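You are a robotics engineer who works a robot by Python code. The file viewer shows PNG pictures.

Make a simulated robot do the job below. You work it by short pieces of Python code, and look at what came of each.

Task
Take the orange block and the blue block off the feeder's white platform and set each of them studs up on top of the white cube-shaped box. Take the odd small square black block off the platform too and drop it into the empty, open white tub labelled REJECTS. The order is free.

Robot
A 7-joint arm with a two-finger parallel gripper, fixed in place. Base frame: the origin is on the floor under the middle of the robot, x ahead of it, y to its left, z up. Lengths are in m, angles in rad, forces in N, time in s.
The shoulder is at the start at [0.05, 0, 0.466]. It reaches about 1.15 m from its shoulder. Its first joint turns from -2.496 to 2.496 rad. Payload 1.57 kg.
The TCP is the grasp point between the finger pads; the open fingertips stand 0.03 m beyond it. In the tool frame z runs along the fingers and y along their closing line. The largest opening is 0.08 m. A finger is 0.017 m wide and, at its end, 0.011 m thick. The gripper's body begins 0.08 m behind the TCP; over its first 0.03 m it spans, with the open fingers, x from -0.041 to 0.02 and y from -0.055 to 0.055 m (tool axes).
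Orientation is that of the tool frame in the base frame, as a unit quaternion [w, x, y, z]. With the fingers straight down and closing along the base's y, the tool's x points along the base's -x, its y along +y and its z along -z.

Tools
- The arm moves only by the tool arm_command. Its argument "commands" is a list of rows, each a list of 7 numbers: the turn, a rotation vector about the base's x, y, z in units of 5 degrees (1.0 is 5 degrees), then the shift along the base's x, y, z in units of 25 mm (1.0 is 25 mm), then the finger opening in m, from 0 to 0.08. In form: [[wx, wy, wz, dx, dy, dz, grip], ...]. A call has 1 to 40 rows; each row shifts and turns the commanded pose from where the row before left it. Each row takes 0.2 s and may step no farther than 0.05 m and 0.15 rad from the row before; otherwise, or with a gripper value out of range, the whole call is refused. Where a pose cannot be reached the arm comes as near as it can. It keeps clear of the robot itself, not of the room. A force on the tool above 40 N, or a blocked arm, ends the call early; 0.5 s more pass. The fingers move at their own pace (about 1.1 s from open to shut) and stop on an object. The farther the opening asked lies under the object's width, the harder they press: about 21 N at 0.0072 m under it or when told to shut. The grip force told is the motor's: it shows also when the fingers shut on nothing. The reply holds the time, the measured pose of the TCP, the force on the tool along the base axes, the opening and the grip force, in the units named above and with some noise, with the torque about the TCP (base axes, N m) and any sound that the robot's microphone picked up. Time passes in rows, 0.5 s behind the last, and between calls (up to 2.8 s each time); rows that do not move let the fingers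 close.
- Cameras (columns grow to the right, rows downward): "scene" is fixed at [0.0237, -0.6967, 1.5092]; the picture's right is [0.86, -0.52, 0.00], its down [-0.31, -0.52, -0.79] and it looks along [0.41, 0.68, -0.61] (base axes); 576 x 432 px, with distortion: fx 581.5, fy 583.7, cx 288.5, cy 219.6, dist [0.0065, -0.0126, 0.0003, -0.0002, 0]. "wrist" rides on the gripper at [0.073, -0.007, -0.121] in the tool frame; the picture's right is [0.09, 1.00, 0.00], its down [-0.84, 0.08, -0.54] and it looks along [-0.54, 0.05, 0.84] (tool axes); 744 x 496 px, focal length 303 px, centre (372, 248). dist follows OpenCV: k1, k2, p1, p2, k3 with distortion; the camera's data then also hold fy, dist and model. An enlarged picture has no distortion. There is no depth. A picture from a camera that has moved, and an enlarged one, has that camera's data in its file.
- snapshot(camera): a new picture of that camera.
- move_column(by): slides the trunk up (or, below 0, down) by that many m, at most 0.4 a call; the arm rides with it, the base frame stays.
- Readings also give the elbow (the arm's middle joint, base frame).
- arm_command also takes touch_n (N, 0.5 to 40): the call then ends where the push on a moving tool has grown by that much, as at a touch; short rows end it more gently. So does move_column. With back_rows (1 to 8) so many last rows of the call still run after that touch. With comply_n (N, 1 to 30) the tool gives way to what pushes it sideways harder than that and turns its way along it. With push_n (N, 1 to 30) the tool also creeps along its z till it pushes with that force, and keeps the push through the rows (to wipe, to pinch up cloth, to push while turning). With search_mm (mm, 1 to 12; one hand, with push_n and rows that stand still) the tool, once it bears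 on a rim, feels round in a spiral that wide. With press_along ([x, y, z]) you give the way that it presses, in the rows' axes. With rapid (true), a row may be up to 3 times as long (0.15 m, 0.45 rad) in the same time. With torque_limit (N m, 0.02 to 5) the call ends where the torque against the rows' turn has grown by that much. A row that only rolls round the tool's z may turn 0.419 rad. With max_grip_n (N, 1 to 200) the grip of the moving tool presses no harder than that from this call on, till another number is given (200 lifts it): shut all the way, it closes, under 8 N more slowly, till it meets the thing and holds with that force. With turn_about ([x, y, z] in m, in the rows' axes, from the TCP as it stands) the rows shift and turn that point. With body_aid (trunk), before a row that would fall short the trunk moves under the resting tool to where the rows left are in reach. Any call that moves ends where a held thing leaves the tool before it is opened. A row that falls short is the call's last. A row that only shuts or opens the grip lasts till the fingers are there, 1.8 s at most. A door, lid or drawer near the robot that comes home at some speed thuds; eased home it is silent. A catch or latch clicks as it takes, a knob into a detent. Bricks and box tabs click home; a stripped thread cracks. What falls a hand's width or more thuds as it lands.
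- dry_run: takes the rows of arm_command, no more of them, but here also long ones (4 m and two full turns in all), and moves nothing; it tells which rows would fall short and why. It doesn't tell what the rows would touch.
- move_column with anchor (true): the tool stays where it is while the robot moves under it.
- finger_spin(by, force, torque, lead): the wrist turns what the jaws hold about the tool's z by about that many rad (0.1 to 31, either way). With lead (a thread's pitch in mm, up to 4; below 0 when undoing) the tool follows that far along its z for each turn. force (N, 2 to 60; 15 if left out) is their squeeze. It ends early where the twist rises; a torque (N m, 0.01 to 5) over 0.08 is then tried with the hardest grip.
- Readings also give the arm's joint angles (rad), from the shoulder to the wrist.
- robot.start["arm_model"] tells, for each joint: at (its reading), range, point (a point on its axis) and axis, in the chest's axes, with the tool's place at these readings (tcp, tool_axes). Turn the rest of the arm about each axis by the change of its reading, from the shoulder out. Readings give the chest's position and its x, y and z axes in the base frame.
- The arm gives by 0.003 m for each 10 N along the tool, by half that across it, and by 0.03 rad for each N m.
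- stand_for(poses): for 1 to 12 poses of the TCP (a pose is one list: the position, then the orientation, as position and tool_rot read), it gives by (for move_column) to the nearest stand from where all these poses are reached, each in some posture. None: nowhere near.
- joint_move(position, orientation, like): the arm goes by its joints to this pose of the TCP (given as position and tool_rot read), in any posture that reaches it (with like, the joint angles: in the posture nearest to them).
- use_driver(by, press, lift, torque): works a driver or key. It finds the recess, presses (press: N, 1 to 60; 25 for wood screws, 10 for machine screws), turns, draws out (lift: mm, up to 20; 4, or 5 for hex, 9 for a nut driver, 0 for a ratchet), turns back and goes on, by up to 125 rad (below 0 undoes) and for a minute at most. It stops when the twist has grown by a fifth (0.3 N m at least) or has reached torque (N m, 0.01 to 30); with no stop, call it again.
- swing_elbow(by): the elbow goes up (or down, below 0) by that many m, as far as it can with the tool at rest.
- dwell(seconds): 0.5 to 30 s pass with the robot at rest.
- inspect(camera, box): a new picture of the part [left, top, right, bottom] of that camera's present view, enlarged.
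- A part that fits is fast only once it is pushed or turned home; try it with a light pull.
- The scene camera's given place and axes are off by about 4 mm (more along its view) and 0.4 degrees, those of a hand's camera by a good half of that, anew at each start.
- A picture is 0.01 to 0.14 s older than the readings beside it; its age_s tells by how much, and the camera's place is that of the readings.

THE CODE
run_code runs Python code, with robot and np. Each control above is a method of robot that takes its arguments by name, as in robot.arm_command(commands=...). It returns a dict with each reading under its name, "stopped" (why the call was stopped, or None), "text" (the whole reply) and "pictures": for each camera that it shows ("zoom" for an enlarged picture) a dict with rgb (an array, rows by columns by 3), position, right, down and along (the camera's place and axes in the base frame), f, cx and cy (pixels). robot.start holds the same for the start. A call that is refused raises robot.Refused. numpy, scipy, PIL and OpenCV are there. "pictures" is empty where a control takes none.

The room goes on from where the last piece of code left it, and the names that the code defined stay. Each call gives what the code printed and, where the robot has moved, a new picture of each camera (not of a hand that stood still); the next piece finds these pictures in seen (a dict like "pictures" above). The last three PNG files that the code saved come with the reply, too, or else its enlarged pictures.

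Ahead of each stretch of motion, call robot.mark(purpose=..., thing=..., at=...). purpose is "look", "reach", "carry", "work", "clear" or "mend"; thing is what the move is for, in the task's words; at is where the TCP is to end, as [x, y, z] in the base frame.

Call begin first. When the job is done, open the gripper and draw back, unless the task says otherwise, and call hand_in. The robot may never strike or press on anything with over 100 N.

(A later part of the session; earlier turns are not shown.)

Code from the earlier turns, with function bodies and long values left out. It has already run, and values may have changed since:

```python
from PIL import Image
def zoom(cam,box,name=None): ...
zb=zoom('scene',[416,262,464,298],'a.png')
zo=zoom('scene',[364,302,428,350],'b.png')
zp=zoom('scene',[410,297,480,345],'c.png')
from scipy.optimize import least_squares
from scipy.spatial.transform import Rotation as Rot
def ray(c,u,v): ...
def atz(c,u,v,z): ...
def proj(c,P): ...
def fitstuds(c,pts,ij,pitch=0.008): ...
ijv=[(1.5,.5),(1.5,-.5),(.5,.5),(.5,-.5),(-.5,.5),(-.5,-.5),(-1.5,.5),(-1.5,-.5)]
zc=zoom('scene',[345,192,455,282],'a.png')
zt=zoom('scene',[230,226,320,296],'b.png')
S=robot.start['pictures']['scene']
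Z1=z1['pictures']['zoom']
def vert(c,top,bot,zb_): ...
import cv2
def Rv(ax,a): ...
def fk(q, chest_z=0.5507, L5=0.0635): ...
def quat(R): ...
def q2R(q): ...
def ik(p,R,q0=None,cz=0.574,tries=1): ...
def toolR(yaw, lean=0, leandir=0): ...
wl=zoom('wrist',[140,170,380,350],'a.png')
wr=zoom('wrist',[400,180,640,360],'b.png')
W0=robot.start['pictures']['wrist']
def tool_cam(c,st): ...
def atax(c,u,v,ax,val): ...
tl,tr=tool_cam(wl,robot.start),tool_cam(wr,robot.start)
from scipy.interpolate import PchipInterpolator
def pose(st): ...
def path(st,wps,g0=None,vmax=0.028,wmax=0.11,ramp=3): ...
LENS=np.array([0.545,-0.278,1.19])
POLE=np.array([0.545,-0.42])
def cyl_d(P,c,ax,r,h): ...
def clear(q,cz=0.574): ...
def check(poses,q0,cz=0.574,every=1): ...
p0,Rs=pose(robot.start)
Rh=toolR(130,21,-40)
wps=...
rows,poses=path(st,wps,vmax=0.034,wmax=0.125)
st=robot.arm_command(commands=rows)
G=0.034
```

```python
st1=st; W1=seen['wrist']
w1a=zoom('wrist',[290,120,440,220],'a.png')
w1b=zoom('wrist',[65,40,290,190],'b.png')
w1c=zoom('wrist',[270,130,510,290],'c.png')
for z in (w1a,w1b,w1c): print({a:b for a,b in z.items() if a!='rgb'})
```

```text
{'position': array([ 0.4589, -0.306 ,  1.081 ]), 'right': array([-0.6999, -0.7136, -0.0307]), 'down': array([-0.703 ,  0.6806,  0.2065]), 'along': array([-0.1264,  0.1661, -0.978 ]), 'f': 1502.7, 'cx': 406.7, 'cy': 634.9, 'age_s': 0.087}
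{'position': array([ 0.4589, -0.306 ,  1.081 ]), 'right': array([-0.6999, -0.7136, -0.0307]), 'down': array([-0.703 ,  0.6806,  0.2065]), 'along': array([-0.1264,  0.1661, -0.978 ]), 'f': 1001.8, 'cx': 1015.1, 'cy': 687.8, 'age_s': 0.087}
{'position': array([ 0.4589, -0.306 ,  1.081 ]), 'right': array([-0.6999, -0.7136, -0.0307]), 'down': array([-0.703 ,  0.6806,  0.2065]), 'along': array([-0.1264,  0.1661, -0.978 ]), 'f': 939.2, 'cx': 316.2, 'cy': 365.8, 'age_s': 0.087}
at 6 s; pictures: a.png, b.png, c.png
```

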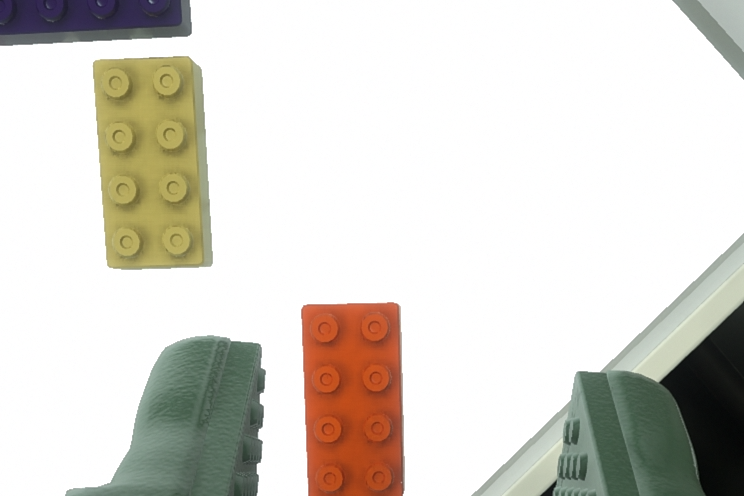

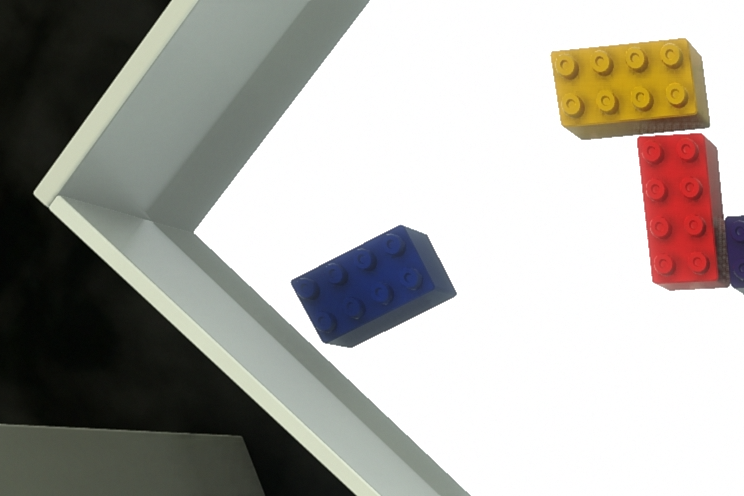

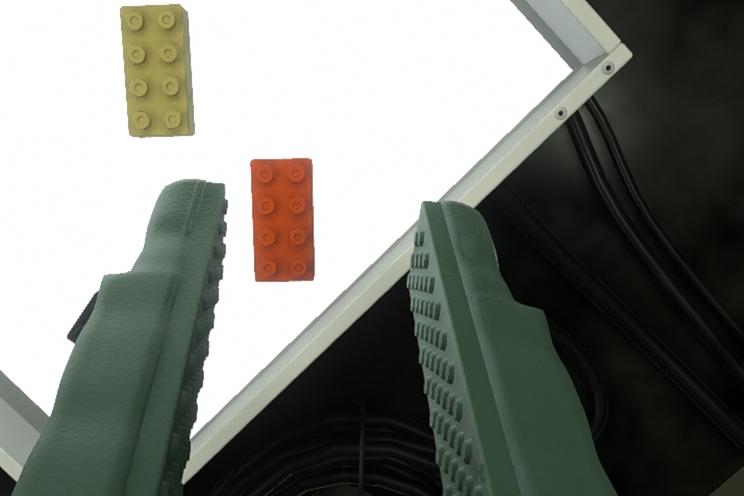

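```python
def tri(obs):
    A=np.zeros((3,3));b=np.zeros(3)
    for c,uv in obs:
        d=ray(c,*uv); d/=np.linalg.norm(d); M=np.eye(3)-np.outer(d,d); A+=M; b+=M@np.array(c['position'])
    X=np.linalg.solve(A,b)
    e=[np.linalg.norm(np.cross(X-np.array(c['position']),ray(c,*uv)/np.linalg.norm(ray(c,*uv)))) for c,uv in obs]
    return X,np.round(max(e),4)
tanW=[(117,82),(167,80),(120,136),(170,134),(123,189),(173,187),(126,242),(176,240)]
orW=[(324,328),(375,327),(326,379),(376,378),(327,429),(377,428),(328,479),(378,478)]
blW=[(308,288),(325,323),(335,273),(353,308),(364,258),(382,293),(393,243),(411,278)]
yeW=[(571,104),(565,64),(606,101),(601,61),(641,97),(635,58),(677,94),(671,54)]
print(fitstuds(w1a,tanW,ijv),fitstuds(w1a,orW,ijv),fitstuds(w1b,yeW,ijv),fitstuds(w1b,[blW[i^1] for i in range(8)],ijv))
tanS=[(182,255),(182,288),(138,249),(138,281),(95,242),(94,275),(51,236),(50,268)]
orS=[(376,316),(374,352),(327,309),(324,345),(279,301),(276,338),(231,294)]
blS=[(230,143),(285,137),(250,182),(307,176),(271,221),(329,215),(293,262),(352,255)]
yeS=[(439,88),(481,93),(442,119),(485,123),(445,150),(489,154),(449,181),(493,186)]
for i in (0,1,6): print(tri([(w1a,tanW[i]),(zp,tanS[i])]),tri([(w1a,orW[i]),(zo,orS[i])]),tri([(w1b,blW[i^1]),(zb,blS[i])]),tri([(w1b,yeW[i]),(zp,yeS[i])]))
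print('floor corner',tri([(w1b,(194,232)),(zb,(387,55))]))
print('rim corner',tri([(w1b,(33,193)),(Z1,(320,26))]),tri([(w1c,(633,54)),(Z1,(243,365))]))
w1d=zoom('wrist',[0,155,240,315],'a.png')
s1a=zoom('scene',[350,250,446,322+12],'b.png')
s1b=zoom('scene',[320,170,480,290],'c.png')
```

```text
(array([ 0.5099, -0.2882,  0.8363]), np.float64(137.0), np.float64(0.51)) (array([ 0.4607, -0.2849,  0.8379]), np.float64(136.5), np.float64(0.37)) (array([ 0.587 , -0.2985,  0.8383]), np.float64(49.8), np.float64(0.5)) (array([ 0.6024, -0.2224,  0.8384]), np.float64(69.5), np.float64(1.04))
(array([ 0.5183, -0.2951,  0.8514]), np.float64(0.0011)) (array([ 0.4717, -0.2911,  0.8497]), np.float64(0.0003)) (array([ 0.5889, -0.221 ,  0.8643]), np.float64(0.0018)) (array([ 0.5867, -0.2889,  0.8519]), np.float64(0.0025))
(array([ 0.5136, -0.3005,  0.8504]), np.float64(0.0012)) (array([ 0.4665, -0.2968,  0.8496]), np.float64(0.0003)) (array([ 0.5962, -0.2238,  0.8639]), np.float64(0.002)) (array([ 0.593 , -0.2938,  0.8513]), np.float64(0.0025))
(array([ 0.5014, -0.2793,  0.8514]), np.float64(0.0006)) (array([ 0.4549, -0.2751,  0.8492]), np.float64(0.0001)) (array([ 0.5844, -0.2393,  0.8592]), np.float64(0.0018)) (array([ 0.5726, -0.3064,  0.8503]), np.float64(0.0023))
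floor corner (array([ 0.6289, -0.2107,  0.853 ]), np.float64(0.0027))
rim corner (array([ 0.6323, -0.2073,  0.8849]), np.float64(0.0032)) (array([ 0.4341, -0.3664,  0.8715]), np.float64(0.0012))
at 6 s; pictures: a.png, b.png, c.png
```

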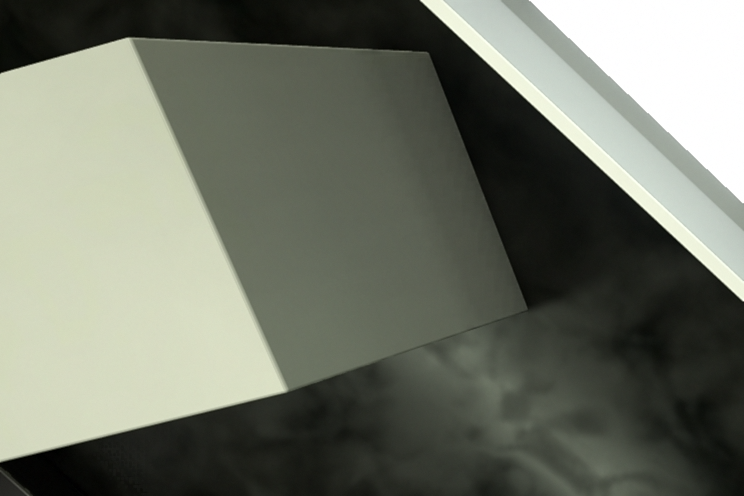

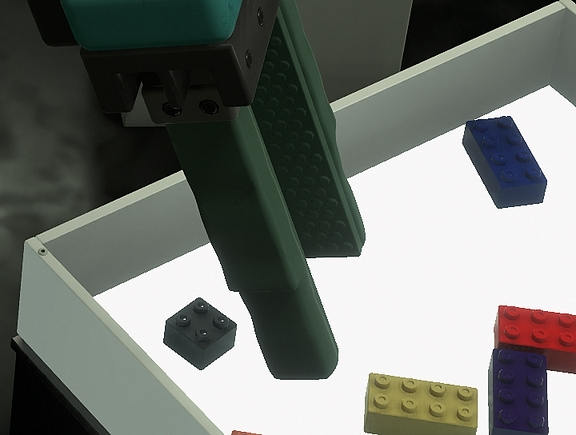

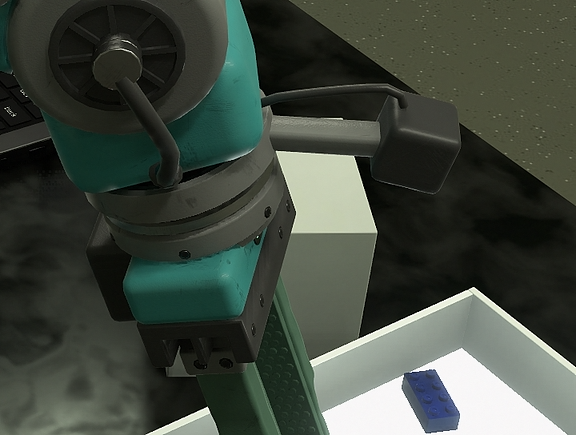

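```python
def adj(c,d,st=None):
    """camera with mount correction d (shift, rotvec); in tool axes where st is given"""
    Rt=np.eye(3) if st is None else fk(st['joint angles'],st['chest position'][2])[2]
    Rd=Rot.from_rotvec(Rt@d[3:]).as_matrix(); o=dict(c); o['position']=np.array(c['position'])+Rt@d[:3]
    for k in('right','down','along'): o[k]=Rd@np.array(c[k])
    return o
def studs(x,y,a,z,pitch,ij=ijv):
    ij=np.array(ij)*pitch; ca,sa=np.cos(a),np.sin(a)
    return np.stack([x+ca*ij[:,0]-sa*ij[:,1], y+sa*ij[:,0]+ca*ij[:,1], np.full(len(ij),z)],1)
st0=robot.start
def T(st,v): 
    p,R=pose(st); return p+np.atleast_2d(v)@R.T
names=dict(ds=np.zeros(6),dw=np.zeros(6),zs=[0.84],pitch=[0.008],tan=[.51,-.288,np.radians(-43)],orange=[.46,-.285,np.radians(-43)],blue=[.6,-.222,np.radians(69)],yel=[.587,-.298,np.radians(50)],black=[.475,-.23,np.radians(11)],
  fin=[0.0007,0.03,0.008],rim=[.435,.65,-.366,-.193,.868],cube=[.645,-.05,np.radians(-31),0.05,0.745,0.845],tub=[.438,.04,0,.055,.039,.79])
def pack(d): return np.concatenate([np.array(v,float) for v in d.values()])
def unpack(x):
    o={};i=0
    for k,v in names.items(): o[k]=x[i:i+len(v)]; i+=len(v)
    return o
def rect(x,y,a,hx,hy,z):
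    return studs(x,y,a,z,1,[(-hx,-hy),(hx,-hy),(hx,hy),(-hx,hy)])
extra=[]
def res(x,sp=0.0002):
    u=unpack(x); r=[]
    sc=lambda c:adj(c,u['ds']); wc=lambda c,st:adj(c,u['dw'],st)
    def ob(c,X,uv,s=1.0): r.append(((proj(c,X)-np.array(uv,float))/s).ravel())
    zs,pt=u['zs'][0],u['pitch'][0]
    X=studs(*u['tan'],zs,pt); ob(sc(zp),X,tanS,1.5); ob(wc(w1a,st1),X,tanW)
    X=studs(*u['orange'],zs,pt); ob(sc(zo),X[:7],orS,1.5); ob(wc(w1a,st1),X,orW)
    X=studs(*u['blue'],zs,pt); ob(sc(zb),X,blS,3); ob(wc(w1b,st1),X,[blW[i^1] for i in range(8)],2)
    X=studs(*u['yel'],zs,pt); ob(sc(zp),X,yeS,1.5); ob(wc(w1b,st1),X,yeW)
    X=studs(*u['black'],zs,pt,[(.5,.5),(.5,-.5),(-.5,.5),(-.5,-.5)]); ob(sc(zo),X,[(155,65),(190,89),(124,88),(159,112)],1.5)
    e,tz,hw=u['fin']
    ob(wc(wl,st0),T(st0,[[hw,-.04-e,tz],[-hw,-.04-e,tz]]),[(479,43),(483,118)],2)
    ob(wc(wr,st0),T(st0,[[hw,.04+e,tz],[-hw,.04+e,tz]]),[(175,53),(160,128)],2)
    ob(wc(w1a,st1),T(st1,[[hw,-.01645-e,tz],[hw,.01645+e,tz]]),[(261,343),(577,372)],2)
    ob(sc(s1a),T(st1,[[hw,-.01645-e,tz]]),[(360,255)],3)
    x0,x1,y0,y1,zr=u['rim']
    ob(sc(Z1),[[x0,y1,zr],[x1,y1,zr],[x0,y0,zr]],[(35,153),(320,26),(243,365)],2)
    ob(wc(w1b,st1),[[x1,y1,zr]],[(33,193)],2); ob(wc(w1c,st1),[[x0,y0,zr]],[(633,54)],2)
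    cx,cy,ca,h,z0,z1_=u['cube']; Ct=rect(cx,cy,ca,h,h,z1_); Cb=rect(cx,cy,ca,h,h,z0)
    ob(sc(zc),np.r_[Ct,Cb[:1]],[(146,206),(408,204),(361,50),(117,51),(126,398)],1.5)
    ob(wc(w1d,st1),np.r_[Ct[:2],Cb[:2]],[(288,392),(131,38),(527,310),(429,52)],2)
    tb=u['tub']; ob(sc(zt),np.r_[rect(*tb),rect(*tb[:5],z0)[:1]],[(166,294),(500,189),(387,43),(67,139),(172,404)],2)
    for f in extra: f(u,ob,sc,wc)
    r.append(u['ds']/[.004,.004,.004,.006,.006,.006]); r.append(u['dw']/[.002,.002,.002,.004,.004,.004])
    r.append((u['fin']-[0.0007,0.03,0.008])/[.0005,.0007,.0005]); r.append((u['pitch']-0.008)/sp)
    return np.concatenate(r)
for sp in (0.001,0.00001):
    r=least_squares(res,pack(names),x_scale=0.01,args=(sp,)); U=unpack(r.x)
    sd=unpack(np.sqrt(np.diag(np.linalg.inv(r.jac.T@r.jac))))
    print('cost',2*r.cost,len(r.fun))
    for k in U: print(' ',k,U[k] if k!='pitch' else U[k]*1000,sd[k])
```

```text
cost 76.4227449295485 202
  ds [-0.0006 -0.0009 -0.0013 -0.002   0.0042  0.005 ] [0.0025 0.0026 0.0029 0.0024 0.0019 0.0024]
  dw [-0.0018 -0.0014 -0.0027  0.0009 -0.0012 -0.0018] [0.0006 0.0005 0.001  0.0027 0.0027 0.0024]
  zs [0.8387] [0.0014]
  pitch [8.0186] [0.]
  tan [ 0.5088 -0.2851 -0.747 ] [0.0004 0.0003 0.0057]
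  orange [ 0.4598 -0.2817 -0.7546] [0.0003 0.0003 0.0058]
  blue [ 0.6024 -0.2184  1.207 ] [0.0009 0.0006 0.0115]
  yel [ 0.5869 -0.2952  0.8739] [0.0008 0.0004 0.0065]
  black [ 0.4722 -0.2274  0.1947] [0.0004 0.0005 0.0262]
  fin [0.0009 0.0303 0.0076] [0.0002 0.0007 0.0002]
  rim [ 0.4314  0.6471 -0.3653 -0.1921  0.8638] [0.0005 0.0015 0.0006 0.0011 0.0017]
  cube [ 0.6407 -0.0497 -0.5345  0.0492  0.7414  0.8397] [0.0019 0.0022 0.0046 0.0004 0.003  0.0024]
  tub [ 0.428   0.0361 -0.0953  0.0544  0.0389  0.7856] [0.0015 0.003  0.0062 0.0005 0.0005 0.003 ]
cost 76.58371469988437 202
  ds [ 0.     -0.0003 -0.0019 -0.002   0.0042  0.005 ] [0.0019 0.0021 0.0024 0.0024 0.0019 0.0024]
  dw [-0.0019 -0.0014 -0.0026  0.0008 -0.0012 -0.0019] [0.0006 0.0005 0.001  0.0027 0.0027 0.0024]
  zs [0.839] [0.0012]
  pitch [8.0009] [0.]
  tan [ 0.5087 -0.2851 -0.747 ] [0.0003 0.0003 0.0057]
  orange [ 0.4598 -0.2817 -0.7546] [0.0003 0.0003 0.0058]
  blue [ 0.6022 -0.2186  1.207 ] [0.0006 0.0006 0.0115]
  yel [ 0.5867 -0.2952  0.8739] [0.0005 0.0004 0.0065]
  black [ 0.4721 -0.2275  0.1947] [0.0004 0.0005 0.0262]
  fin [0.0009 0.0303 0.0076] [0.0002 0.0007 0.0002]
  rim [ 0.4314  0.6468 -0.3652 -0.1922  0.8641] [0.0005 0.0012 0.0006 0.001  0.0015]
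  cube [ 0.6404 -0.05   -0.5345  0.0491  0.7418  0.84  ] [0.0017 0.002  0.0046 0.0003 0.0028 0.0023]
  tub [ 0.428   0.0356 -0.0953  0.0543  0.0388  0.786 ] [0.0015 0.0027 0.0062 0.0004 0.0005 0.0028]
at 6 s; pictures: none, as the robot has not moved
```

```python
sc=lambda c:adj(c,U['ds']); wc=lambda c,st:adj(c,U['dw'],st)
ZP=U['zs'][0]-0.0113; ZR=U['rim'][4]
print('scene floor corner',atz(sc(zb),387,55,ZP),atz(sc(zb),0,235,ZP))
print('wrist corner white',atz(wc(w1b,st1),194,232,ZP),'band',atz(wc(w1b,st1),148,219,ZP),'rim inner',atz(wc(w1b,st1),58,196,ZR))
print('near wall',atz(wc(w1a,st1),660,317,ZP),atz(wc(w1a,st1),690,315,ZR),atz(wc(w1a,st1),700,338,ZR))
print('blue bottom',[atz(sc(zb),*p,ZP) for p in [(186,189),(268,340),(374,327)]])
print('blue model',rect(*U['blue'],.0159,.0079,ZP))
print('orange',rect(*U['orange'],.0159,.0079,ZP))
def draw_brick(im,c,b,hx=.0159,hy=.0079,z0=None):
    z0=ZP if z0 is None else z0
    for z in (z0,z0+0.0096):
        cv2.polylines(im,[np.round(proj(c,rect(*b,hx,hy,z))*16).astype(np.int32)],True,(0,255,0),1,cv2.LINE_AA,4)
im=zb['rgb'].copy(); draw_brick(im,sc(zb),U['blue']); Image.fromarray(im).save('a.png')
im=zo['rgb'].copy(); draw_brick(im,sc(zo),U['orange']); draw_brick(im,sc(zo),U['black'],.0079); Image.fromarray(im).save('b.png')
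im=w1b['rgb'].copy(); draw_brick(im,wc(w1b,st1),U['blue']); draw_brick(im,wc(w1b,st1),U['yel']); Image.fromarray(im).save('c.png')
```

```text
scene floor corner [ 0.6448 -0.1952  0.8277] [ 0.5721 -0.1951  0.8277]
wrist corner white [ 0.6448 -0.1949  0.8277] band [ 0.6546 -0.1892  0.8277] rim inner [ 0.6427 -0.1955  0.8641]
near wall [ 0.4343 -0.3273  0.8277] [ 0.4349 -0.3271  0.8641] [ 0.4316 -0.326   0.8641]
blue bottom [array([ 0.6008, -0.2015,  0.8277]), array([ 0.5899, -0.2302,  0.8277]), array([ 0.6042, -0.2358,  0.8277])]
blue model [[ 0.6039 -0.2362  0.8277]
 [ 0.6152 -0.2065  0.8277]
 [ 0.6005 -0.2009  0.8277]
 [ 0.5891 -0.2306  0.8277]]
orange [[ 0.4428 -0.2766  0.8277]
 [ 0.4659 -0.2984  0.8277]
 [ 0.4768 -0.2868  0.8277]
 [ 0.4536 -0.2651  0.8277]]
at 6 s; pictures: a.png, b.png, c.png
```

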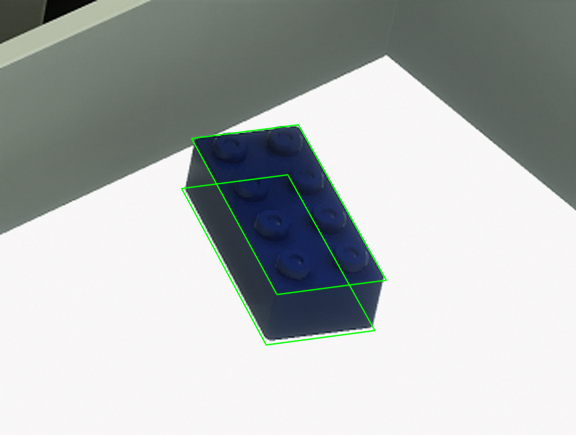

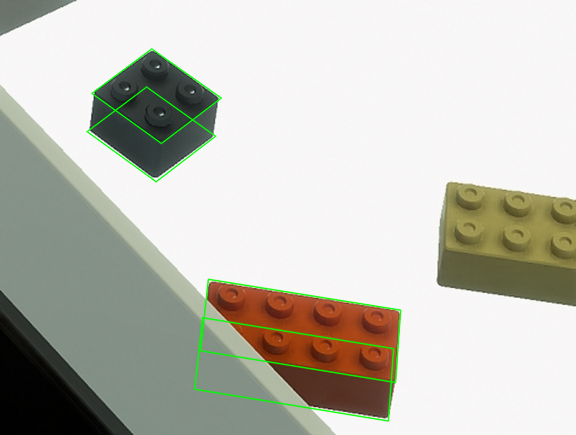

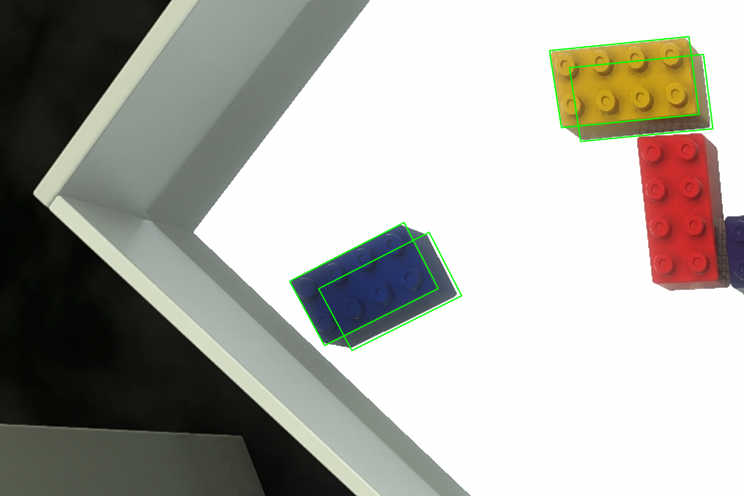

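```python
def finger_pts(g):
    P=[]
    for s in(-1,1):
        for z in np.arange(-0.06,0.0305,0.002):
            th=0.012 if z>0.001 else 0.0165
            for x in(-.0085,.0085):
                for y in(g/2,g/2+th): P.append([x,s*y,z])
    return np.array(P)
def wallclear(p,R,g):
    P=p+finger_pts(g)@R.T; best=1
    for lo,hi in [([.431,-.365,.74],[.435,-.192,ZR]),([.431,-.1957,.74],[.647,-.192,ZR]),([.643,-.365,.74],[.647,-.192,ZR]),([.431,-.365,.74],[.647,-.361,ZR])]:
        d=np.maximum(np.array(lo)-P,P-np.array(hi)); dd=np.where((d<0).all(1),d.max(1),np.linalg.norm(np.maximum(d,0),axis=1)); best=min(best,dd.min())
    return best,P[:,2].min()
def tcp(tip,R): return np.array(tip,float)-R[:,2]*0.03
def minlean(tip,yaw,ld,cz=0.5729):
    for l in np.arange(0,45,0.5):
        R=toolR(yaw,l,ld); q,e=ik(tcp(tip,R),R,[-np.arctan2(tip[1],tip[0]-.05),.15,0,.1,0,.6,np.arctan2(tip[1],tip[0]-.05)-np.radians(yaw)],cz)
        if e<2e-4: return l,q.round(2)
print('place orange',minlean([.64,-.028,.843],165,-15),minlean([.64,-.028,.865],165,-15))
print('place blue',minlean([.634,-.068,.845],85,-5),minlean([.634,-.068,.865],85,-5))
print('grasp blue',minlean([.602,-.22,.833],69,-21),minlean([.602,-.22,.88],69,-21))
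print('grasp black',minlean([.472,-.2275,.831],101,-28),minlean([.472,-.2275,.831],101,-79),minlean([.472,-.2275,.88],101,-50))
ao=U['orange'][2]; uo=np.array([np.cos(ao),np.sin(ao),0]); co=np.array([*U['orange'][:2],0])
for l,s in [(8,.010),(9,.010),(9,.011),(10,.011)]:
    Ro=toolR(180+np.degrees(ao),l,np.degrees(ao)); tip=co+uo*s+[0,0,ZP+.003]
    print(l,s,wallclear(tcp(tip,Ro),Ro,0.023),ik(tcp(tip,Ro),Ro,st['joint angles'],.5729))
Ro=toolR(180+np.degrees(ao),9,np.degrees(ao)); tipo=co+uo*0.0105+[0,0,ZP+.003]
Rm=toolR(180+np.degrees(ao)-1,14,np.degrees(ao))
wps=[(tcp(tipo+[0,0,.048],Rm),Rm,.023),(tcp(tipo+[0,0,.02],Ro),Ro,.023)]
rows,poses=path(st,wps,vmax=0.012,wmax=0.05,ramp=2)
check(poses,st['joint angles'],.5729); print([round(wallclear(*p,r[6])[0],4) for p,r in zip(poses,rows)])
print(robot.dry_run(commands=rows)['text'])
```

```text
place orange (np.float64(11.5), array([ 0.06,  0.2 , -0.02,  0.08, -0.02,  0.68, -2.92])) (np.float64(14.5), array([ 0.06,  0.19, -0.02,  0.07, -0.02,  0.68, -2.92]))
place blue (np.float64(11.5), array([ 0.11,  0.19,  0.  ,  0.09,  0.  ,  0.68, -1.6 ])) (np.float64(14.0), array([ 0.11,  0.19,  0.  ,  0.08,  0.  ,  0.68, -1.6 ]))
grasp blue (np.float64(10.5), array([ 0.38,  0.2 ,  0.  ,  0.08,  0.  ,  0.67, -1.58])) (np.float64(16.5), array([ 0.38,  0.19,  0.  ,  0.06,  0.  ,  0.68, -1.58]))
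grasp black (np.float64(1.5), array([ 0.49,  0.11,  0.  ,  0.18,  0.  ,  0.68, -2.26])) (np.float64(2.5), array([ 0.5 ,  0.11, -0.01,  0.19, -0.01,  0.68, -2.25])) (np.float64(9.5), array([ 0.5 ,  0.1 , -0.02,  0.17, -0.02,  0.68, -2.26]))
8 0.01 (np.float64(0.003277342878594831), np.float64(0.8295025709626126)) (array([ 0.5809,  0.1052,  0.0038,  0.2031, -0.0325,  0.6252, -2.9827]), np.float64(3.905287141030574e-09))
9 0.01 (np.float64(0.0027867850681055975), np.float64(0.8293558493679313)) (array([ 0.5276,  0.0989,  0.0286,  0.2113, -0.09  ,  0.6147, -2.9666]), np.float64(8.959628711711703e-07))
9 0.011 (np.float64(0.0034873187399633776), np.float64(0.8293558493679313)) (array([ 0.5161,  0.0999,  0.0343,  0.2099, -0.1025,  0.6154, -2.964 ]), np.float64(1.6895632022244305e-06))
10 0.011 (np.float64(0.0030086738409457387), np.float64(0.8292095328106043)) (array([ 0.5714,  0.0943,  0.0066,  0.2187, -0.0449,  0.6038, -2.9776]), np.float64(3.2770547163816997e-07))
0 tip [ 0.4566 -0.2912  0.9089] err 0.0000 [ 0.58  0.06  0.01  0.2  -0.06  0.61 -2.89] lens 0.090 pole 0.074
1 tip [ 0.4619 -0.2902  0.8992] err 0.0000 [ 0.57  0.08  0.    0.19 -0.06  0.62 -2.92] lens 0.094 pole 0.067
2 tip [ 0.4657 -0.2895  0.8891] err 0.0000 [ 0.57  0.09  0.    0.18 -0.06  0.63 -2.95] lens 0.089 pole 0.062
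3 tip [ 0.4674 -0.2889  0.8787] err 0.0000 [ 0.56  0.09  0.    0.18 -0.06  0.63 -2.96] lens 0.086 pole 0.058
4 tip [ 0.4677 -0.2886  0.8679] err 0.0000 [ 0.56  0.1   0.01  0.18 -0.06  0.64 -2.97] lens 0.086 pole 0.054
5 tip [ 0.4677 -0.2888  0.8565] err 0.0000 [ 0.56  0.11  0.01  0.18 -0.06  0.64 -2.98] lens 0.087 pole 0.049
6 tip [ 0.4674 -0.2889  0.8507] err 0.0000 [ 0.57  0.11  0.01  0.18 -0.05  0.65 -2.98] lens 0.088 pole 0.047
[np.float64(0.0406), np.float64(0.0319), np.float64(0.0237), np.float64(0.0161), np.float64(0.0107), np.float64(0.0093), np.float64(0.0085)]
every row is in reach
at 6 s; pictures: scene, wrist
```

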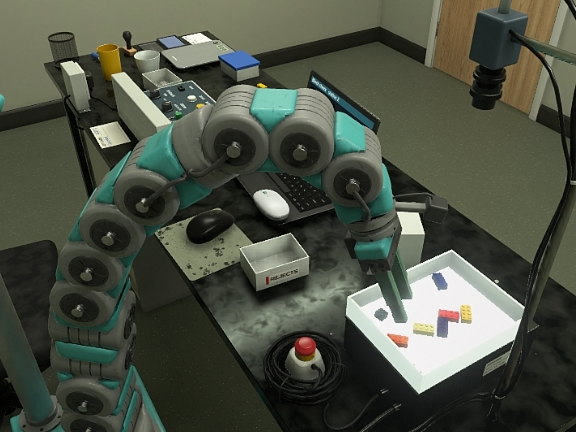

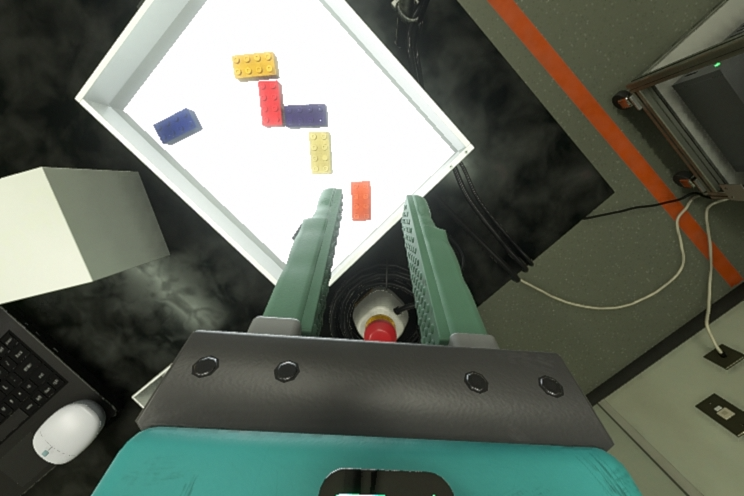

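```python
def show(st):
    p,R=pose(st)
    print('stopped',st['stopped'],'| tcp',p,'tip',p+R[:,2]*.03,'z',R[:,2],'y',R[:,1],'| F',st['force'],'gap',st['finger_gap'],'grip',st['grasp_force'],'q',st['joint angles'],'cz',st['chest position'][2])
robot.mark(purpose='reach',thing='orange block',at=[float(a) for a in tcp(tipo,Ro)])
wps=[(tcp(tipo+[0,0,.048],Rm),Rm,.024),(tcp(tipo+[0,0,.02],Ro),Ro,.024)]
rows,poses=path(st,wps,vmax=0.012,wmax=0.05,ramp=2)
st=robot.arm_command(commands=rows); G=0.024; show(st); st2=st
print(Ro[:,2],Ro[:,1],tipo)
w2a=zoom('wrist',[285,135,465,255],'a.png')
w2b=zoom('wrist',[195,40,465,220],'b.png')
s2a=zoom('scene',[360,290,440,350],'c.png')
```

```text
stopped None | tcp [ 0.465  -0.2861  0.8801] tip [ 0.4684 -0.2893  0.8505] z [ 0.1127 -0.105  -0.9881] y [-0.6877 -0.726  -0.0013] | F [0.4, -0.2, 0.1] gap 0.024 grip 0.0 q [0.569, 0.11, 0.007, 0.178, -0.044, 0.648, -2.979] cz 0.5729
[ 0.114  -0.1072 -0.9877] [-0.685  -0.7285 -0.    ] [ 0.4674 -0.2889  0.8307]
at 8 s; pictures: scene, wrist, a.png, b.png, c.png
```

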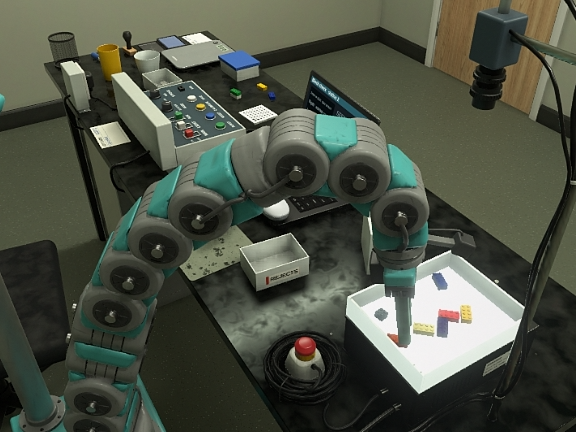

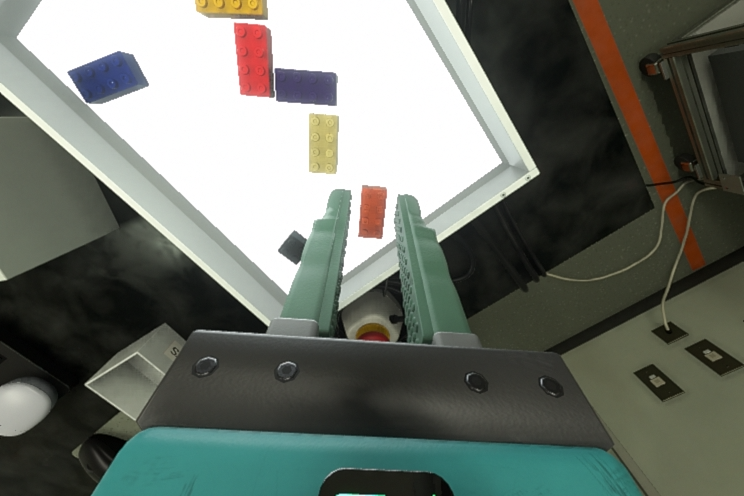

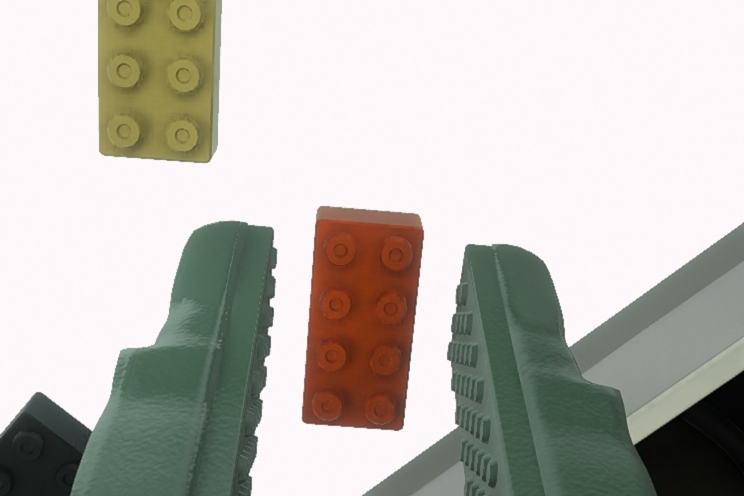

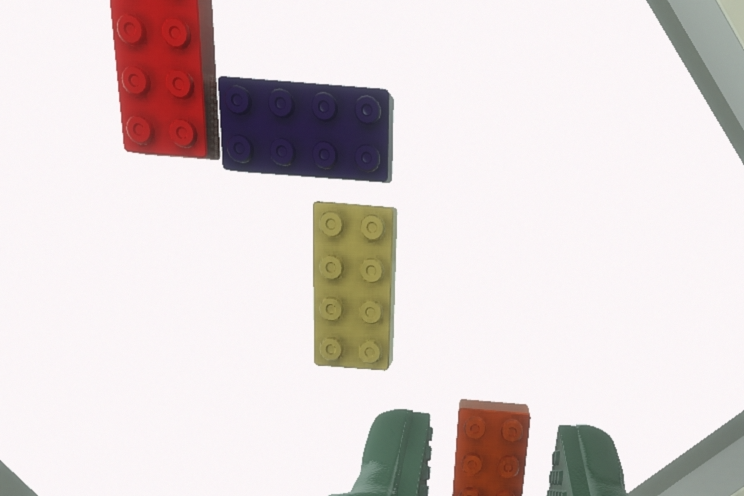

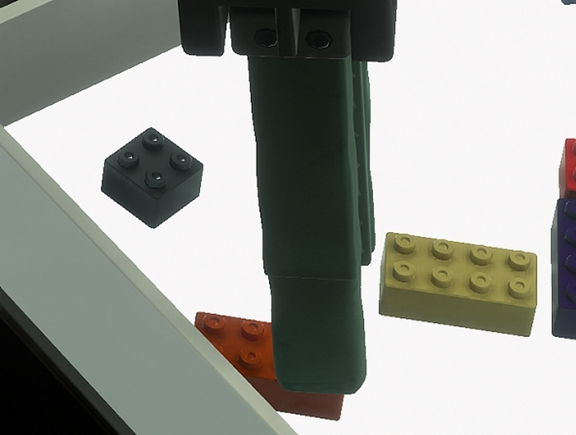

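```python
def ex2(u,ob,sc,wc):
    zs,pt=u['zs'][0],u['pitch'][0]
    ob(wc(w2a,st2),studs(*u['orange'],zs,pt),[(341,250),(396,255),(336,304),(391,309),(332,357),(386,361),(327,407),(380,411)])
    ob(wc(w2b,st2),studs(*u['tan'],zs,pt),[(331,224),(372,227),(330,267),(371,270),(330,309),(370,312),(330,349),(369,352)])
    e,tz,hw=u['fin']
    ob(wc(w2a,st2),T(st2,[[hw,-.012-e,tz],[hw,.012+e,tz]]),[(273,228),(466,244)],2)
    ob(wc(w2a,st2),studs(*u['black'],zs,pt,[(.5,-.5)]),[(27,445)],2)
extra=[ex2]
def solve():
    global U,ZP,ZR
    r=least_squares(res,pack(U),x_scale=0.01,args=(1e-5,)); U=unpack(r.x)
    sd=unpack(np.sqrt(np.diag(np.linalg.inv(r.jac.T@r.jac))))
    print('cost',2*r.cost,len(r.fun))
    for k in U: print(' ',k,U[k],sd[k])
    ZP=U['zs'][0]-0.0113; ZR=U['rim'][4]
solve()
print(fitstuds(wc(w2a,st2),[(341,250),(396,255),(336,304),(391,309),(332,357),(386,361),(327,407),(380,411)],ijv))
for s_ in (st0,st1,st2): print(fk(s_['joint angles'],s_['chest position'][2])[1],s_['position'])
w2c=zoom('wrist',[45,30,180,120],'a.png')
w2d=zoom('wrist',[60,310,240,430],'b.png')
w2e=zoom('wrist',[0,105,285,295],'c.png')
```

```text
cost 143.9039754984823 240
  ds [-0.003   0.0021 -0.0007 -0.0096  0.0039  0.0031] [0.0017 0.0017 0.0022 0.0019 0.0019 0.0024]
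  dw [-0.0046 -0.0028  0.0004 -0.0074  0.0101 -0.0037] [0.0004 0.0002 0.0008 0.0012 0.0019 0.0022]
  zs [0.8333] [0.0006]
  pitch [0.008] [0.]
  tan [ 0.5097 -0.2863 -0.7457] [0.0003 0.0002 0.0048]
  orange [ 0.4603 -0.2829 -0.7549] [0.0002 0.0002 0.0044]
  blue [ 0.6034 -0.2198  1.2091] [0.0004 0.0004 0.0115]
  yel [ 0.5883 -0.2966  0.875 ] [0.0004 0.0003 0.0065]
  black [ 0.4728 -0.2287  0.1936] [0.0003 0.0003 0.0247]
  fin [0.0005 0.032  0.0076] [0.0001 0.0006 0.0002]
  rim [ 0.4315  0.6475 -0.3667 -0.1935  0.8591] [0.0005 0.0011 0.0005 0.0008 0.0012]
  cube [ 0.641  -0.0521 -0.5317  0.0492  0.7354  0.8343] [0.0016 0.0018 0.0045 0.0003 0.0025 0.0019]
  tub [ 0.4279  0.0336 -0.0946  0.0545  0.0387  0.7798] [0.0014 0.0025 0.0062 0.0004 0.0005 0.0025]
(array([ 0.4606, -0.2832,  0.8342]), np.float64(136.8), np.float64(0.4))
[ 0.191  -0.4643  0.7398] [0.1912, -0.4655, 0.7379]
[ 0.4445 -0.2849  0.9417] [0.4453, -0.2849, 0.9416]
[ 0.4643 -0.2847  0.8821] [0.465, -0.2861, 0.8801]
at 8 s; pictures: a.png, b.png, c.png
```

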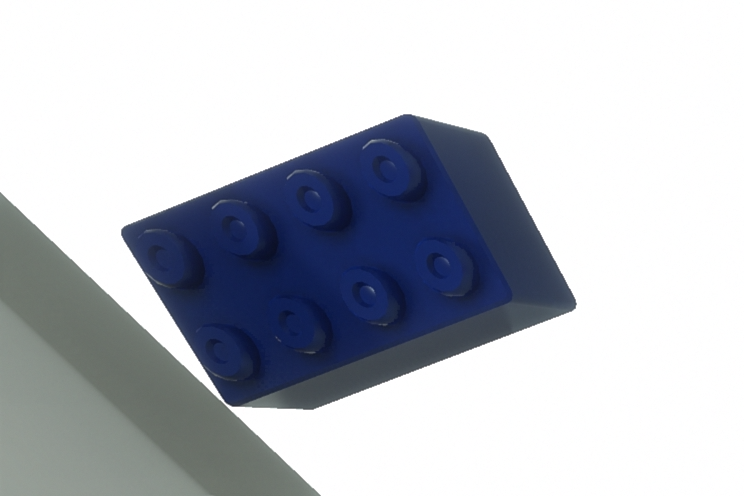

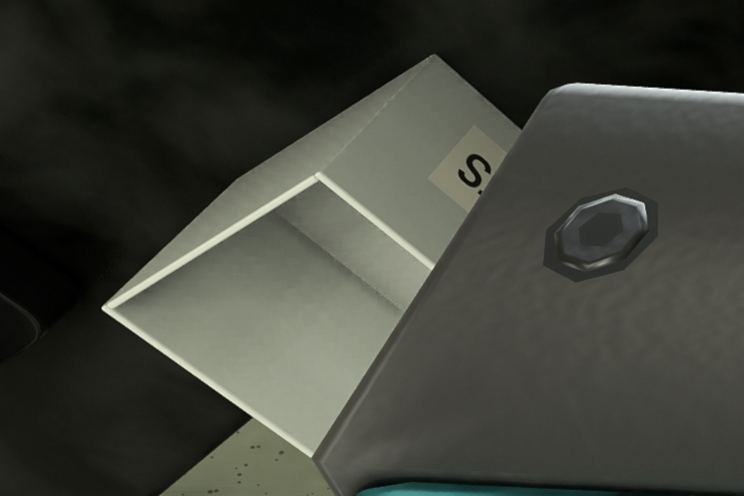

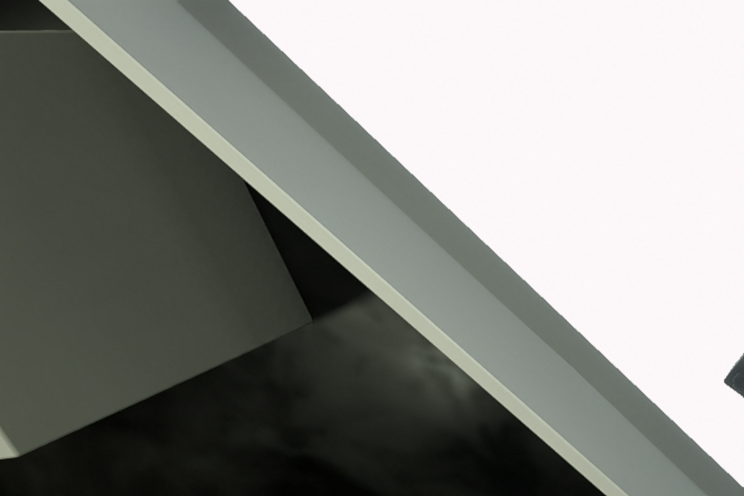

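```python
STS=[st0,st1,st2]
def sidx(st): return [i for i,s in enumerate(STS) if s is st][0]
def wcam(c,st,u):
    o=adj(c,u['dw'],st); d=u['p%d'%sidx(st)]; Rd=Rot.from_rotvec(d[3:]).as_matrix(); p=np.array(st['position'])
    o['position']=p+d[:3]+Rd@(o['position']-p)
    for k in('right','down','along'): o[k]=Rd@o[k]
    return o
_u=None
def T(st,v):
    p,R=pose(st); d=_u['p%d'%sidx(st)]
    return p+d[:3]+np.atleast_2d(v)@(Rot.from_rotvec(d[3:]).as_matrix()@R).T
import inspect as _i
def res(x,sp=1e-5):
    global _u
    u=unpack(x); r=[]; _u=u
    sc=lambda c:adj(c,u['ds']); wc=lambda c,st:wcam(c,st,u)
    def ob(c,X,uv,s=1.0): r.append(((proj(c,X)-np.array(uv,float))/s).ravel())
    zs,pt=u['zs'][0],u['pitch'][0]
    X=studs(*u['tan'],zs,pt); ob(sc(zp),X,tanS,1.5); ob(wc(w1a,st1),X,tanW)
    X=studs(*u['orange'],zs,pt); ob(sc(zo),X[:7],orS,1.5); ob(wc(w1a,st1),X,orW)
    X=studs(*u['blue'],zs,pt); ob(sc(zb),X,blS,3); ob(wc(w1b,st1),X,[blW[i^1] for i in range(8)],2)
    X=studs(*u['yel'],zs,pt); ob(sc(zp),X,yeS,1.5); ob(wc(w1b,st1),X,yeW)
    X=studs(*u['black'],zs,pt,[(.5,.5),(.5,-.5),(-.5,.5),(-.5,-.5)]); ob(sc(zo),X,[(155,65),(190,89),(124,88),(159,112)],1.5)
    e,tz,hw=u['fin']
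    ob(wc(wl,st0),T(st0,[[hw,-.04-e,tz],[-hw,-.04-e,tz]]),[(479,43),(483,118)],2)
    ob(wc(wr,st0),T(st0,[[hw,.04+e,tz],[-hw,.04+e,tz]]),[(175,53),(160,128)],2)
    ob(wc(w1a,st1),T(st1,[[hw,-.01645-e,tz],[hw,.01645+e,tz]]),[(261,343),(577,372)],2)
    ob(sc(s1a),T(st1,[[hw,-.01645-e,tz]]),[(360,255)],3)
    x0,x1,y0,y1,zr=u['rim']
    ob(sc(Z1),[[x0,y1,zr],[x1,y1,zr],[x0,y0,zr]],[(35,153),(320,26),(243,365)],2)
    ob(wc(w1b,st1),[[x1,y1,zr]],[(33,193)],2); ob(wc(w1c,st1),[[x0,y0,zr]],[(633,54)],2)
    cx,cy,ca,h,z0,z1_=u['cube']; Ct=rect(cx,cy,ca,h,h,z1_); Cb=rect(cx,cy,ca,h,h,z0)
    ob(sc(zc),np.r_[Ct,Cb[:1]],[(146,206),(408,204),(361,50),(117,51),(126,398)],1.5)
    ob(wc(w1d,st1),np.r_[Ct[:2],Cb[:2]],[(288,392),(131,38),(527,310),(429,52)],2)
    tb=u['tub']; ob(sc(zt),np.r_[rect(*tb),rect(*tb[:5],z0)[:1]],[(166,294),(500,189),(387,43),(67,139),(172,404)],2)
    for f in extra: f(u,ob,sc,wc)
    r.append(u['ds']/[.004,.004,.004,.006,.006,.006]); r.append(u['dw']/[.002,.002,.002,.004,.004,.004])
    r.append((u['fin']-[0.0007,0.03,0.008])/[.0005,.001,.0005]); r.append((u['pitch']-0.008)/sp)
    for i in range(len(STS)): r.append(u['p%d'%i]/[.001,.001,.001,.003,.003,.003])
    return np.concatenate(r)
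for i in range(3): names['p%d'%i]=np.zeros(6); U['p%d'%i]=np.zeros(6)
def ex2b(u,ob,sc,wc):
    zs,pt=u['zs'][0],u['pitch'][0]
    ob(wc(w2c,st2),studs(*u['blue'],zs,pt),[(219,350),(163,257),(292,322),(235,228),(366,293),(310,198),(439,265),(386,168)],2)
    tb=u['tub']; ob(wc(w2d,st2),np.r_[rect(*tb)[1:3],rect(*tb[:5],u['cube'][4])[1:2]],[(318,173),(101,308),(434,53)],2)
extra=[ex2,ex2b]
solve()
wc=lambda c,st:wcam(c,st,U)
_u=U
print('tip above stud top',T(st2,[0,0,U['fin'][1]])[0,2]-U['zs'][0])
for s_,c in ((st0,wl),(st1,w1a),(st2,w2a)): print(tool_cam(c,s_)['position'],tool_cam(c,s_)['along'])
```

```text
cost 93.87517664721669 280
  ds [-0.0007 -0.0014 -0.0027 -0.0013  0.0035  0.0041] [0.0019 0.002  0.0024 0.0022 0.0018 0.0026]
  dw [-0.0021 -0.0011 -0.0024  0.003  -0.0002 -0.0014] [0.0006 0.0005 0.0011 0.0025 0.0025 0.0024]
  zs [0.838] [0.0014]
  pitch [0.008] [0.]
  tan [ 0.5095 -0.2857 -0.747 ] [0.0008 0.0008 0.0049]
  orange [ 0.4604 -0.2823 -0.7551] [0.0008 0.0008 0.0046]
  blue [ 0.6032 -0.2191  1.2059] [0.0009 0.0009 0.0057]
  yel [ 0.5876 -0.2958  0.8729] [0.0008 0.0008 0.0066]
  black [ 0.473  -0.228   0.1929] [0.0008 0.0008 0.0246]
  fin [0.0008 0.0305 0.0077] [0.0002 0.0009 0.0002]
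  rim [ 0.432   0.648  -0.3659 -0.1927  0.8631] [0.0009 0.0014 0.0009 0.0012 0.0017]
  cube [ 0.6417 -0.0504 -0.5349  0.0492  0.741   0.8392] [0.0014 0.0016 0.0047 0.0003 0.0021 0.0018]
  tub [ 0.429   0.0354 -0.0974  0.0544  0.0392  0.7853] [0.0012 0.0017 0.005  0.0003 0.0003 0.0019]
  p0 [-0.  0.  0.  0. -0. -0.] [0.001 0.001 0.001 0.003 0.003 0.003]
  p1 [ 0.0005 -0.0006 -0.0004 -0.0006  0.0003 -0.0009] [0.0007 0.0007 0.0007 0.0024 0.0024 0.002 ]
  p2 [-0.0005  0.0007  0.0005  0.0014 -0.0024 -0.0011] [0.0007 0.0007 0.0007 0.0022 0.0023 0.002 ]
tip above stud top 0.012469418314198899
[ 0.0739 -0.0065 -0.1207] [-0.539   0.0487  0.8409]
[ 0.0725 -0.0053 -0.1216] [-0.5401  0.0492  0.8402]
[ 0.0733 -0.0061 -0.1218] [-0.5393  0.0524  0.8405]
at 8 s; pictures: none, as the robot has not moved
```

```python
def est(st):
    J,p,R=fk(st['joint angles'],st['chest position'][2]); p2,R2=pose(st)
    return p2,R2
d=np.array([0,-0.0004,-0.0208])
rows=[[0,0,0,*(float(a) for a in d*w/0.025),G] for w in (.2,.24,.24,.2,.12)]
st=robot.arm_command(commands=rows,touch_n=4); show(st)
if st['stopped'] is None:
    st=robot.arm_command(commands=[[0,0,0,0,0,0,0.0]],max_grip_n=12); G=0.0; show(st)
st3=st
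w3a=zoom('wrist',[285,135,465,255],'a.png')
s3a=zoom('scene',[360,300,440,360],'b.png')
```

```text
stopped None | tcp [ 0.4647 -0.2871  0.8583] tip [ 0.468  -0.2902  0.8286] z [ 0.1109 -0.1043 -0.9883] y [-0.6877 -0.726  -0.0005] | F [0.3, 0.1, -0.2] gap 0.024 grip 0.0 q [0.567, 0.101, 0.01, 0.209, -0.047, 0.616, -2.978] cz 0.5729
stopped None | tcp [ 0.4642 -0.2866  0.8583] tip [ 0.4676 -0.2899  0.8287] z [ 0.1131 -0.1094 -0.9875] y [-0.6879 -0.7258  0.0017] | F [-0.3, -0.7, -0.3] gap 0.0153 grip 12.0 q [0.567, 0.099, 0.009, 0.213, -0.049, 0.613, -2.976] cz 0.5729
at 11 s; pictures: scene, wrist, a.png, b.png
```

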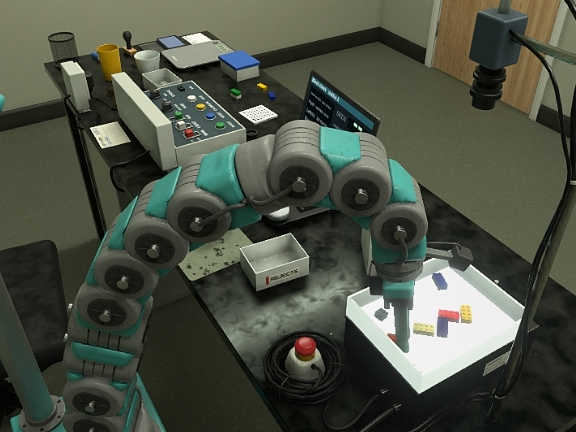

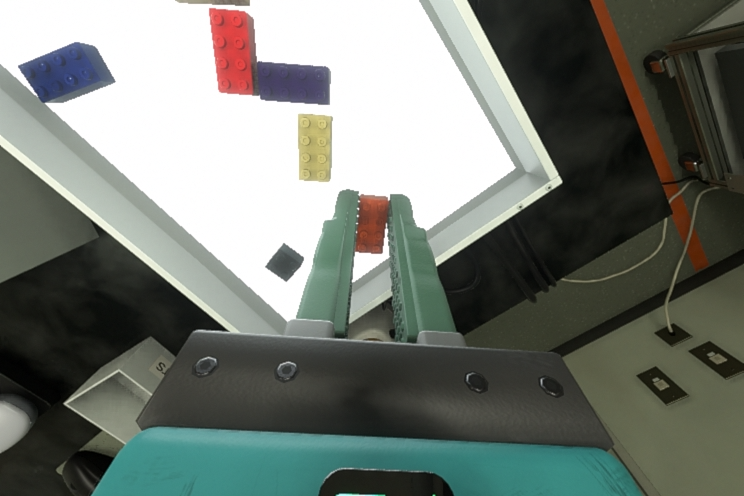

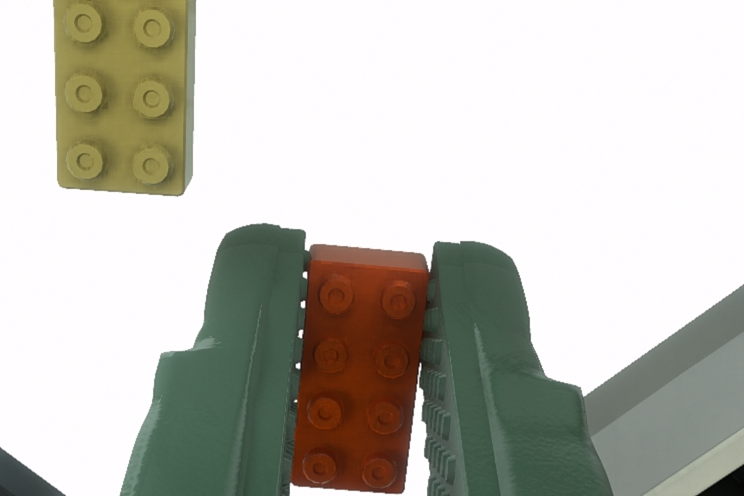

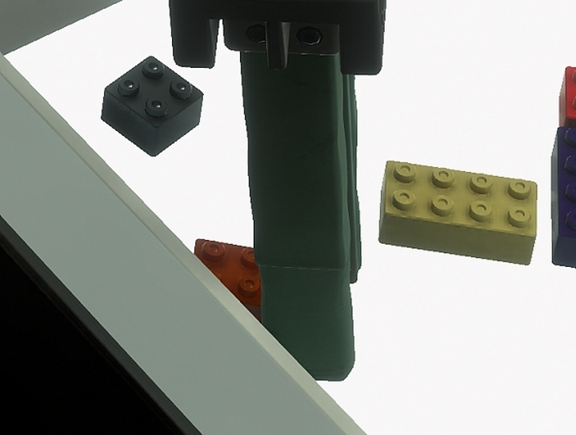

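```python
LENS=atax(sc(S),483,106,0,0.542); print(LENS); LENS[2]-=0.005
ZC=U['cube'][5]
p,R=pose(st); tip0=p+R[:,2]*.03
Ra=toolR(137,12,-43); Rb=toolR(146,19,-30); Rc=toolR(160,20,-18); Rp=toolR(165,13.5,-15)
tipp=np.array([0.642,-0.030,ZC+0.0036])
wps=[(tcp(tip0+[.003,.002,.035],Ra),Ra,0),(tcp([.505,-.215,.889],Rb),Rb,0),(tcp([.605,-.075,.882],Rc),Rc,0),(tcp(tipp+[0,0,.009],Rp),Rp,0)]
rows,poses=path(st,wps,vmax=0.022,wmax=0.08,ramp=3)
check(poses,st['joint angles'],.5729); print([round(float(wallclear(*p,.0155)[0]),4) for p in poses])
print(robot.dry_run(commands=rows)['text'])
```

```text
[ 0.542  -0.2786  1.1933]
0 tip [ 0.4679 -0.2899  0.8371] err 0.0000 [ 0.57  0.1   0.01  0.21 -0.05  0.62 -2.98] lens 0.097 pole 0.047
1 tip [ 0.469  -0.2893  0.8528] err 0.0000 [ 0.56  0.1   0.01  0.19 -0.05  0.63 -2.98] lens 0.088 pole 0.050
2 tip [ 0.4717 -0.2863  0.867 ] err 0.0000 [ 0.55  0.1   0.01  0.18 -0.06  0.63 -2.98] lens 0.084 pole 0.056
3 tip [ 0.4782 -0.273   0.8763] err 0.0000 [ 0.53  0.09  0.01  0.19 -0.05  0.62 -2.98] lens 0.089 pole 0.072
4 tip [ 0.4877 -0.2517  0.8836] err 0.0000 [ 0.49  0.07  0.    0.2  -0.04  0.6  -2.98] lens 0.096 pole 0.096
5 tip [ 0.4983 -0.2286  0.888 ] err 0.0000 [ 0.45  0.07 -0.    0.21 -0.03  0.59 -2.98] lens 0.095 pole 0.120
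6 tip [ 0.5082 -0.2091  0.889 ] err 0.0000 [ 0.43  0.06 -0.01  0.22 -0.01  0.59 -2.98] lens 0.099 pole 0.140
7 tip [ 0.5186 -0.1911  0.8889] err 0.0000 [ 0.4   0.06 -0.02  0.22  0.01  0.58 -2.98] lens 0.101 pole 0.159
8 tip [ 0.5301 -0.1731  0.8885] err 0.0000 [ 0.38  0.07 -0.03  0.21  0.03  0.58 -2.98] lens 0.105 pole 0.178
9 tip [ 0.5423 -0.1553  0.888 ] err 0.0000 [ 0.37  0.07 -0.04  0.21  0.05  0.58 -2.97] lens 0.111 pole 0.193
10 tip [ 0.5551 -0.1378  0.8872] err 0.0000 [ 0.35  0.08 -0.05  0.2   0.07  0.59 -2.97] lens 0.119 pole 0.208
11 tip [ 0.5682 -0.1206  0.8862] err 0.0000 [ 0.33  0.09 -0.06  0.19  0.09  0.59 -2.96] lens 0.130 pole 0.224
12 tip [ 0.5814 -0.104   0.8849] err 0.0000 [ 0.32  0.1  -0.07  0.18  0.11  0.59 -2.95] lens 0.143 pole 0.240
13 tip [ 0.5945 -0.0879  0.8834] err 0.0000 [ 0.3   0.11 -0.08  0.17  0.12  0.6  -2.94] lens 0.156 pole 0.255
14 tip [ 0.6071 -0.0724  0.8816] err 0.0000 [ 0.28  0.12 -0.09  0.16  0.13  0.6  -2.94] lens 0.170 pole 0.270
15 tip [ 0.6191 -0.0577  0.8751] err 0.0000 [ 0.27  0.13 -0.09  0.14  0.14  0.62 -2.93] lens 0.181 pole 0.285
16 tip [ 0.6306 -0.0436  0.8641] err 0.0000 [ 0.26  0.16 -0.1   0.11  0.15  0.64 -2.92] lens 0.189 pole 0.299
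17 tip [ 0.6382 -0.0345  0.8558] err 0.0000 [ 0.19  0.18 -0.08  0.09  0.1   0.66 -2.92] lens 0.194 pole 0.308
18 tip [ 0.642  -0.03    0.8518] err 0.0000 [ 0.18  0.19 -0.08  0.08  0.1   0.67 -2.92] lens 0.197 pole 0.313
[0.0069, 0.0127, 0.0173, 0.0263, 0.0384, 0.0257, 0.0234, 0.0228, 0.0229, 0.0313, 0.0423, 0.0562, 0.071, 0.0859, 0.1005, 0.1139, 0.1272, 0.136, 0.1397]
every row is in reach
at 11 s; pictures: scene, wrist
```

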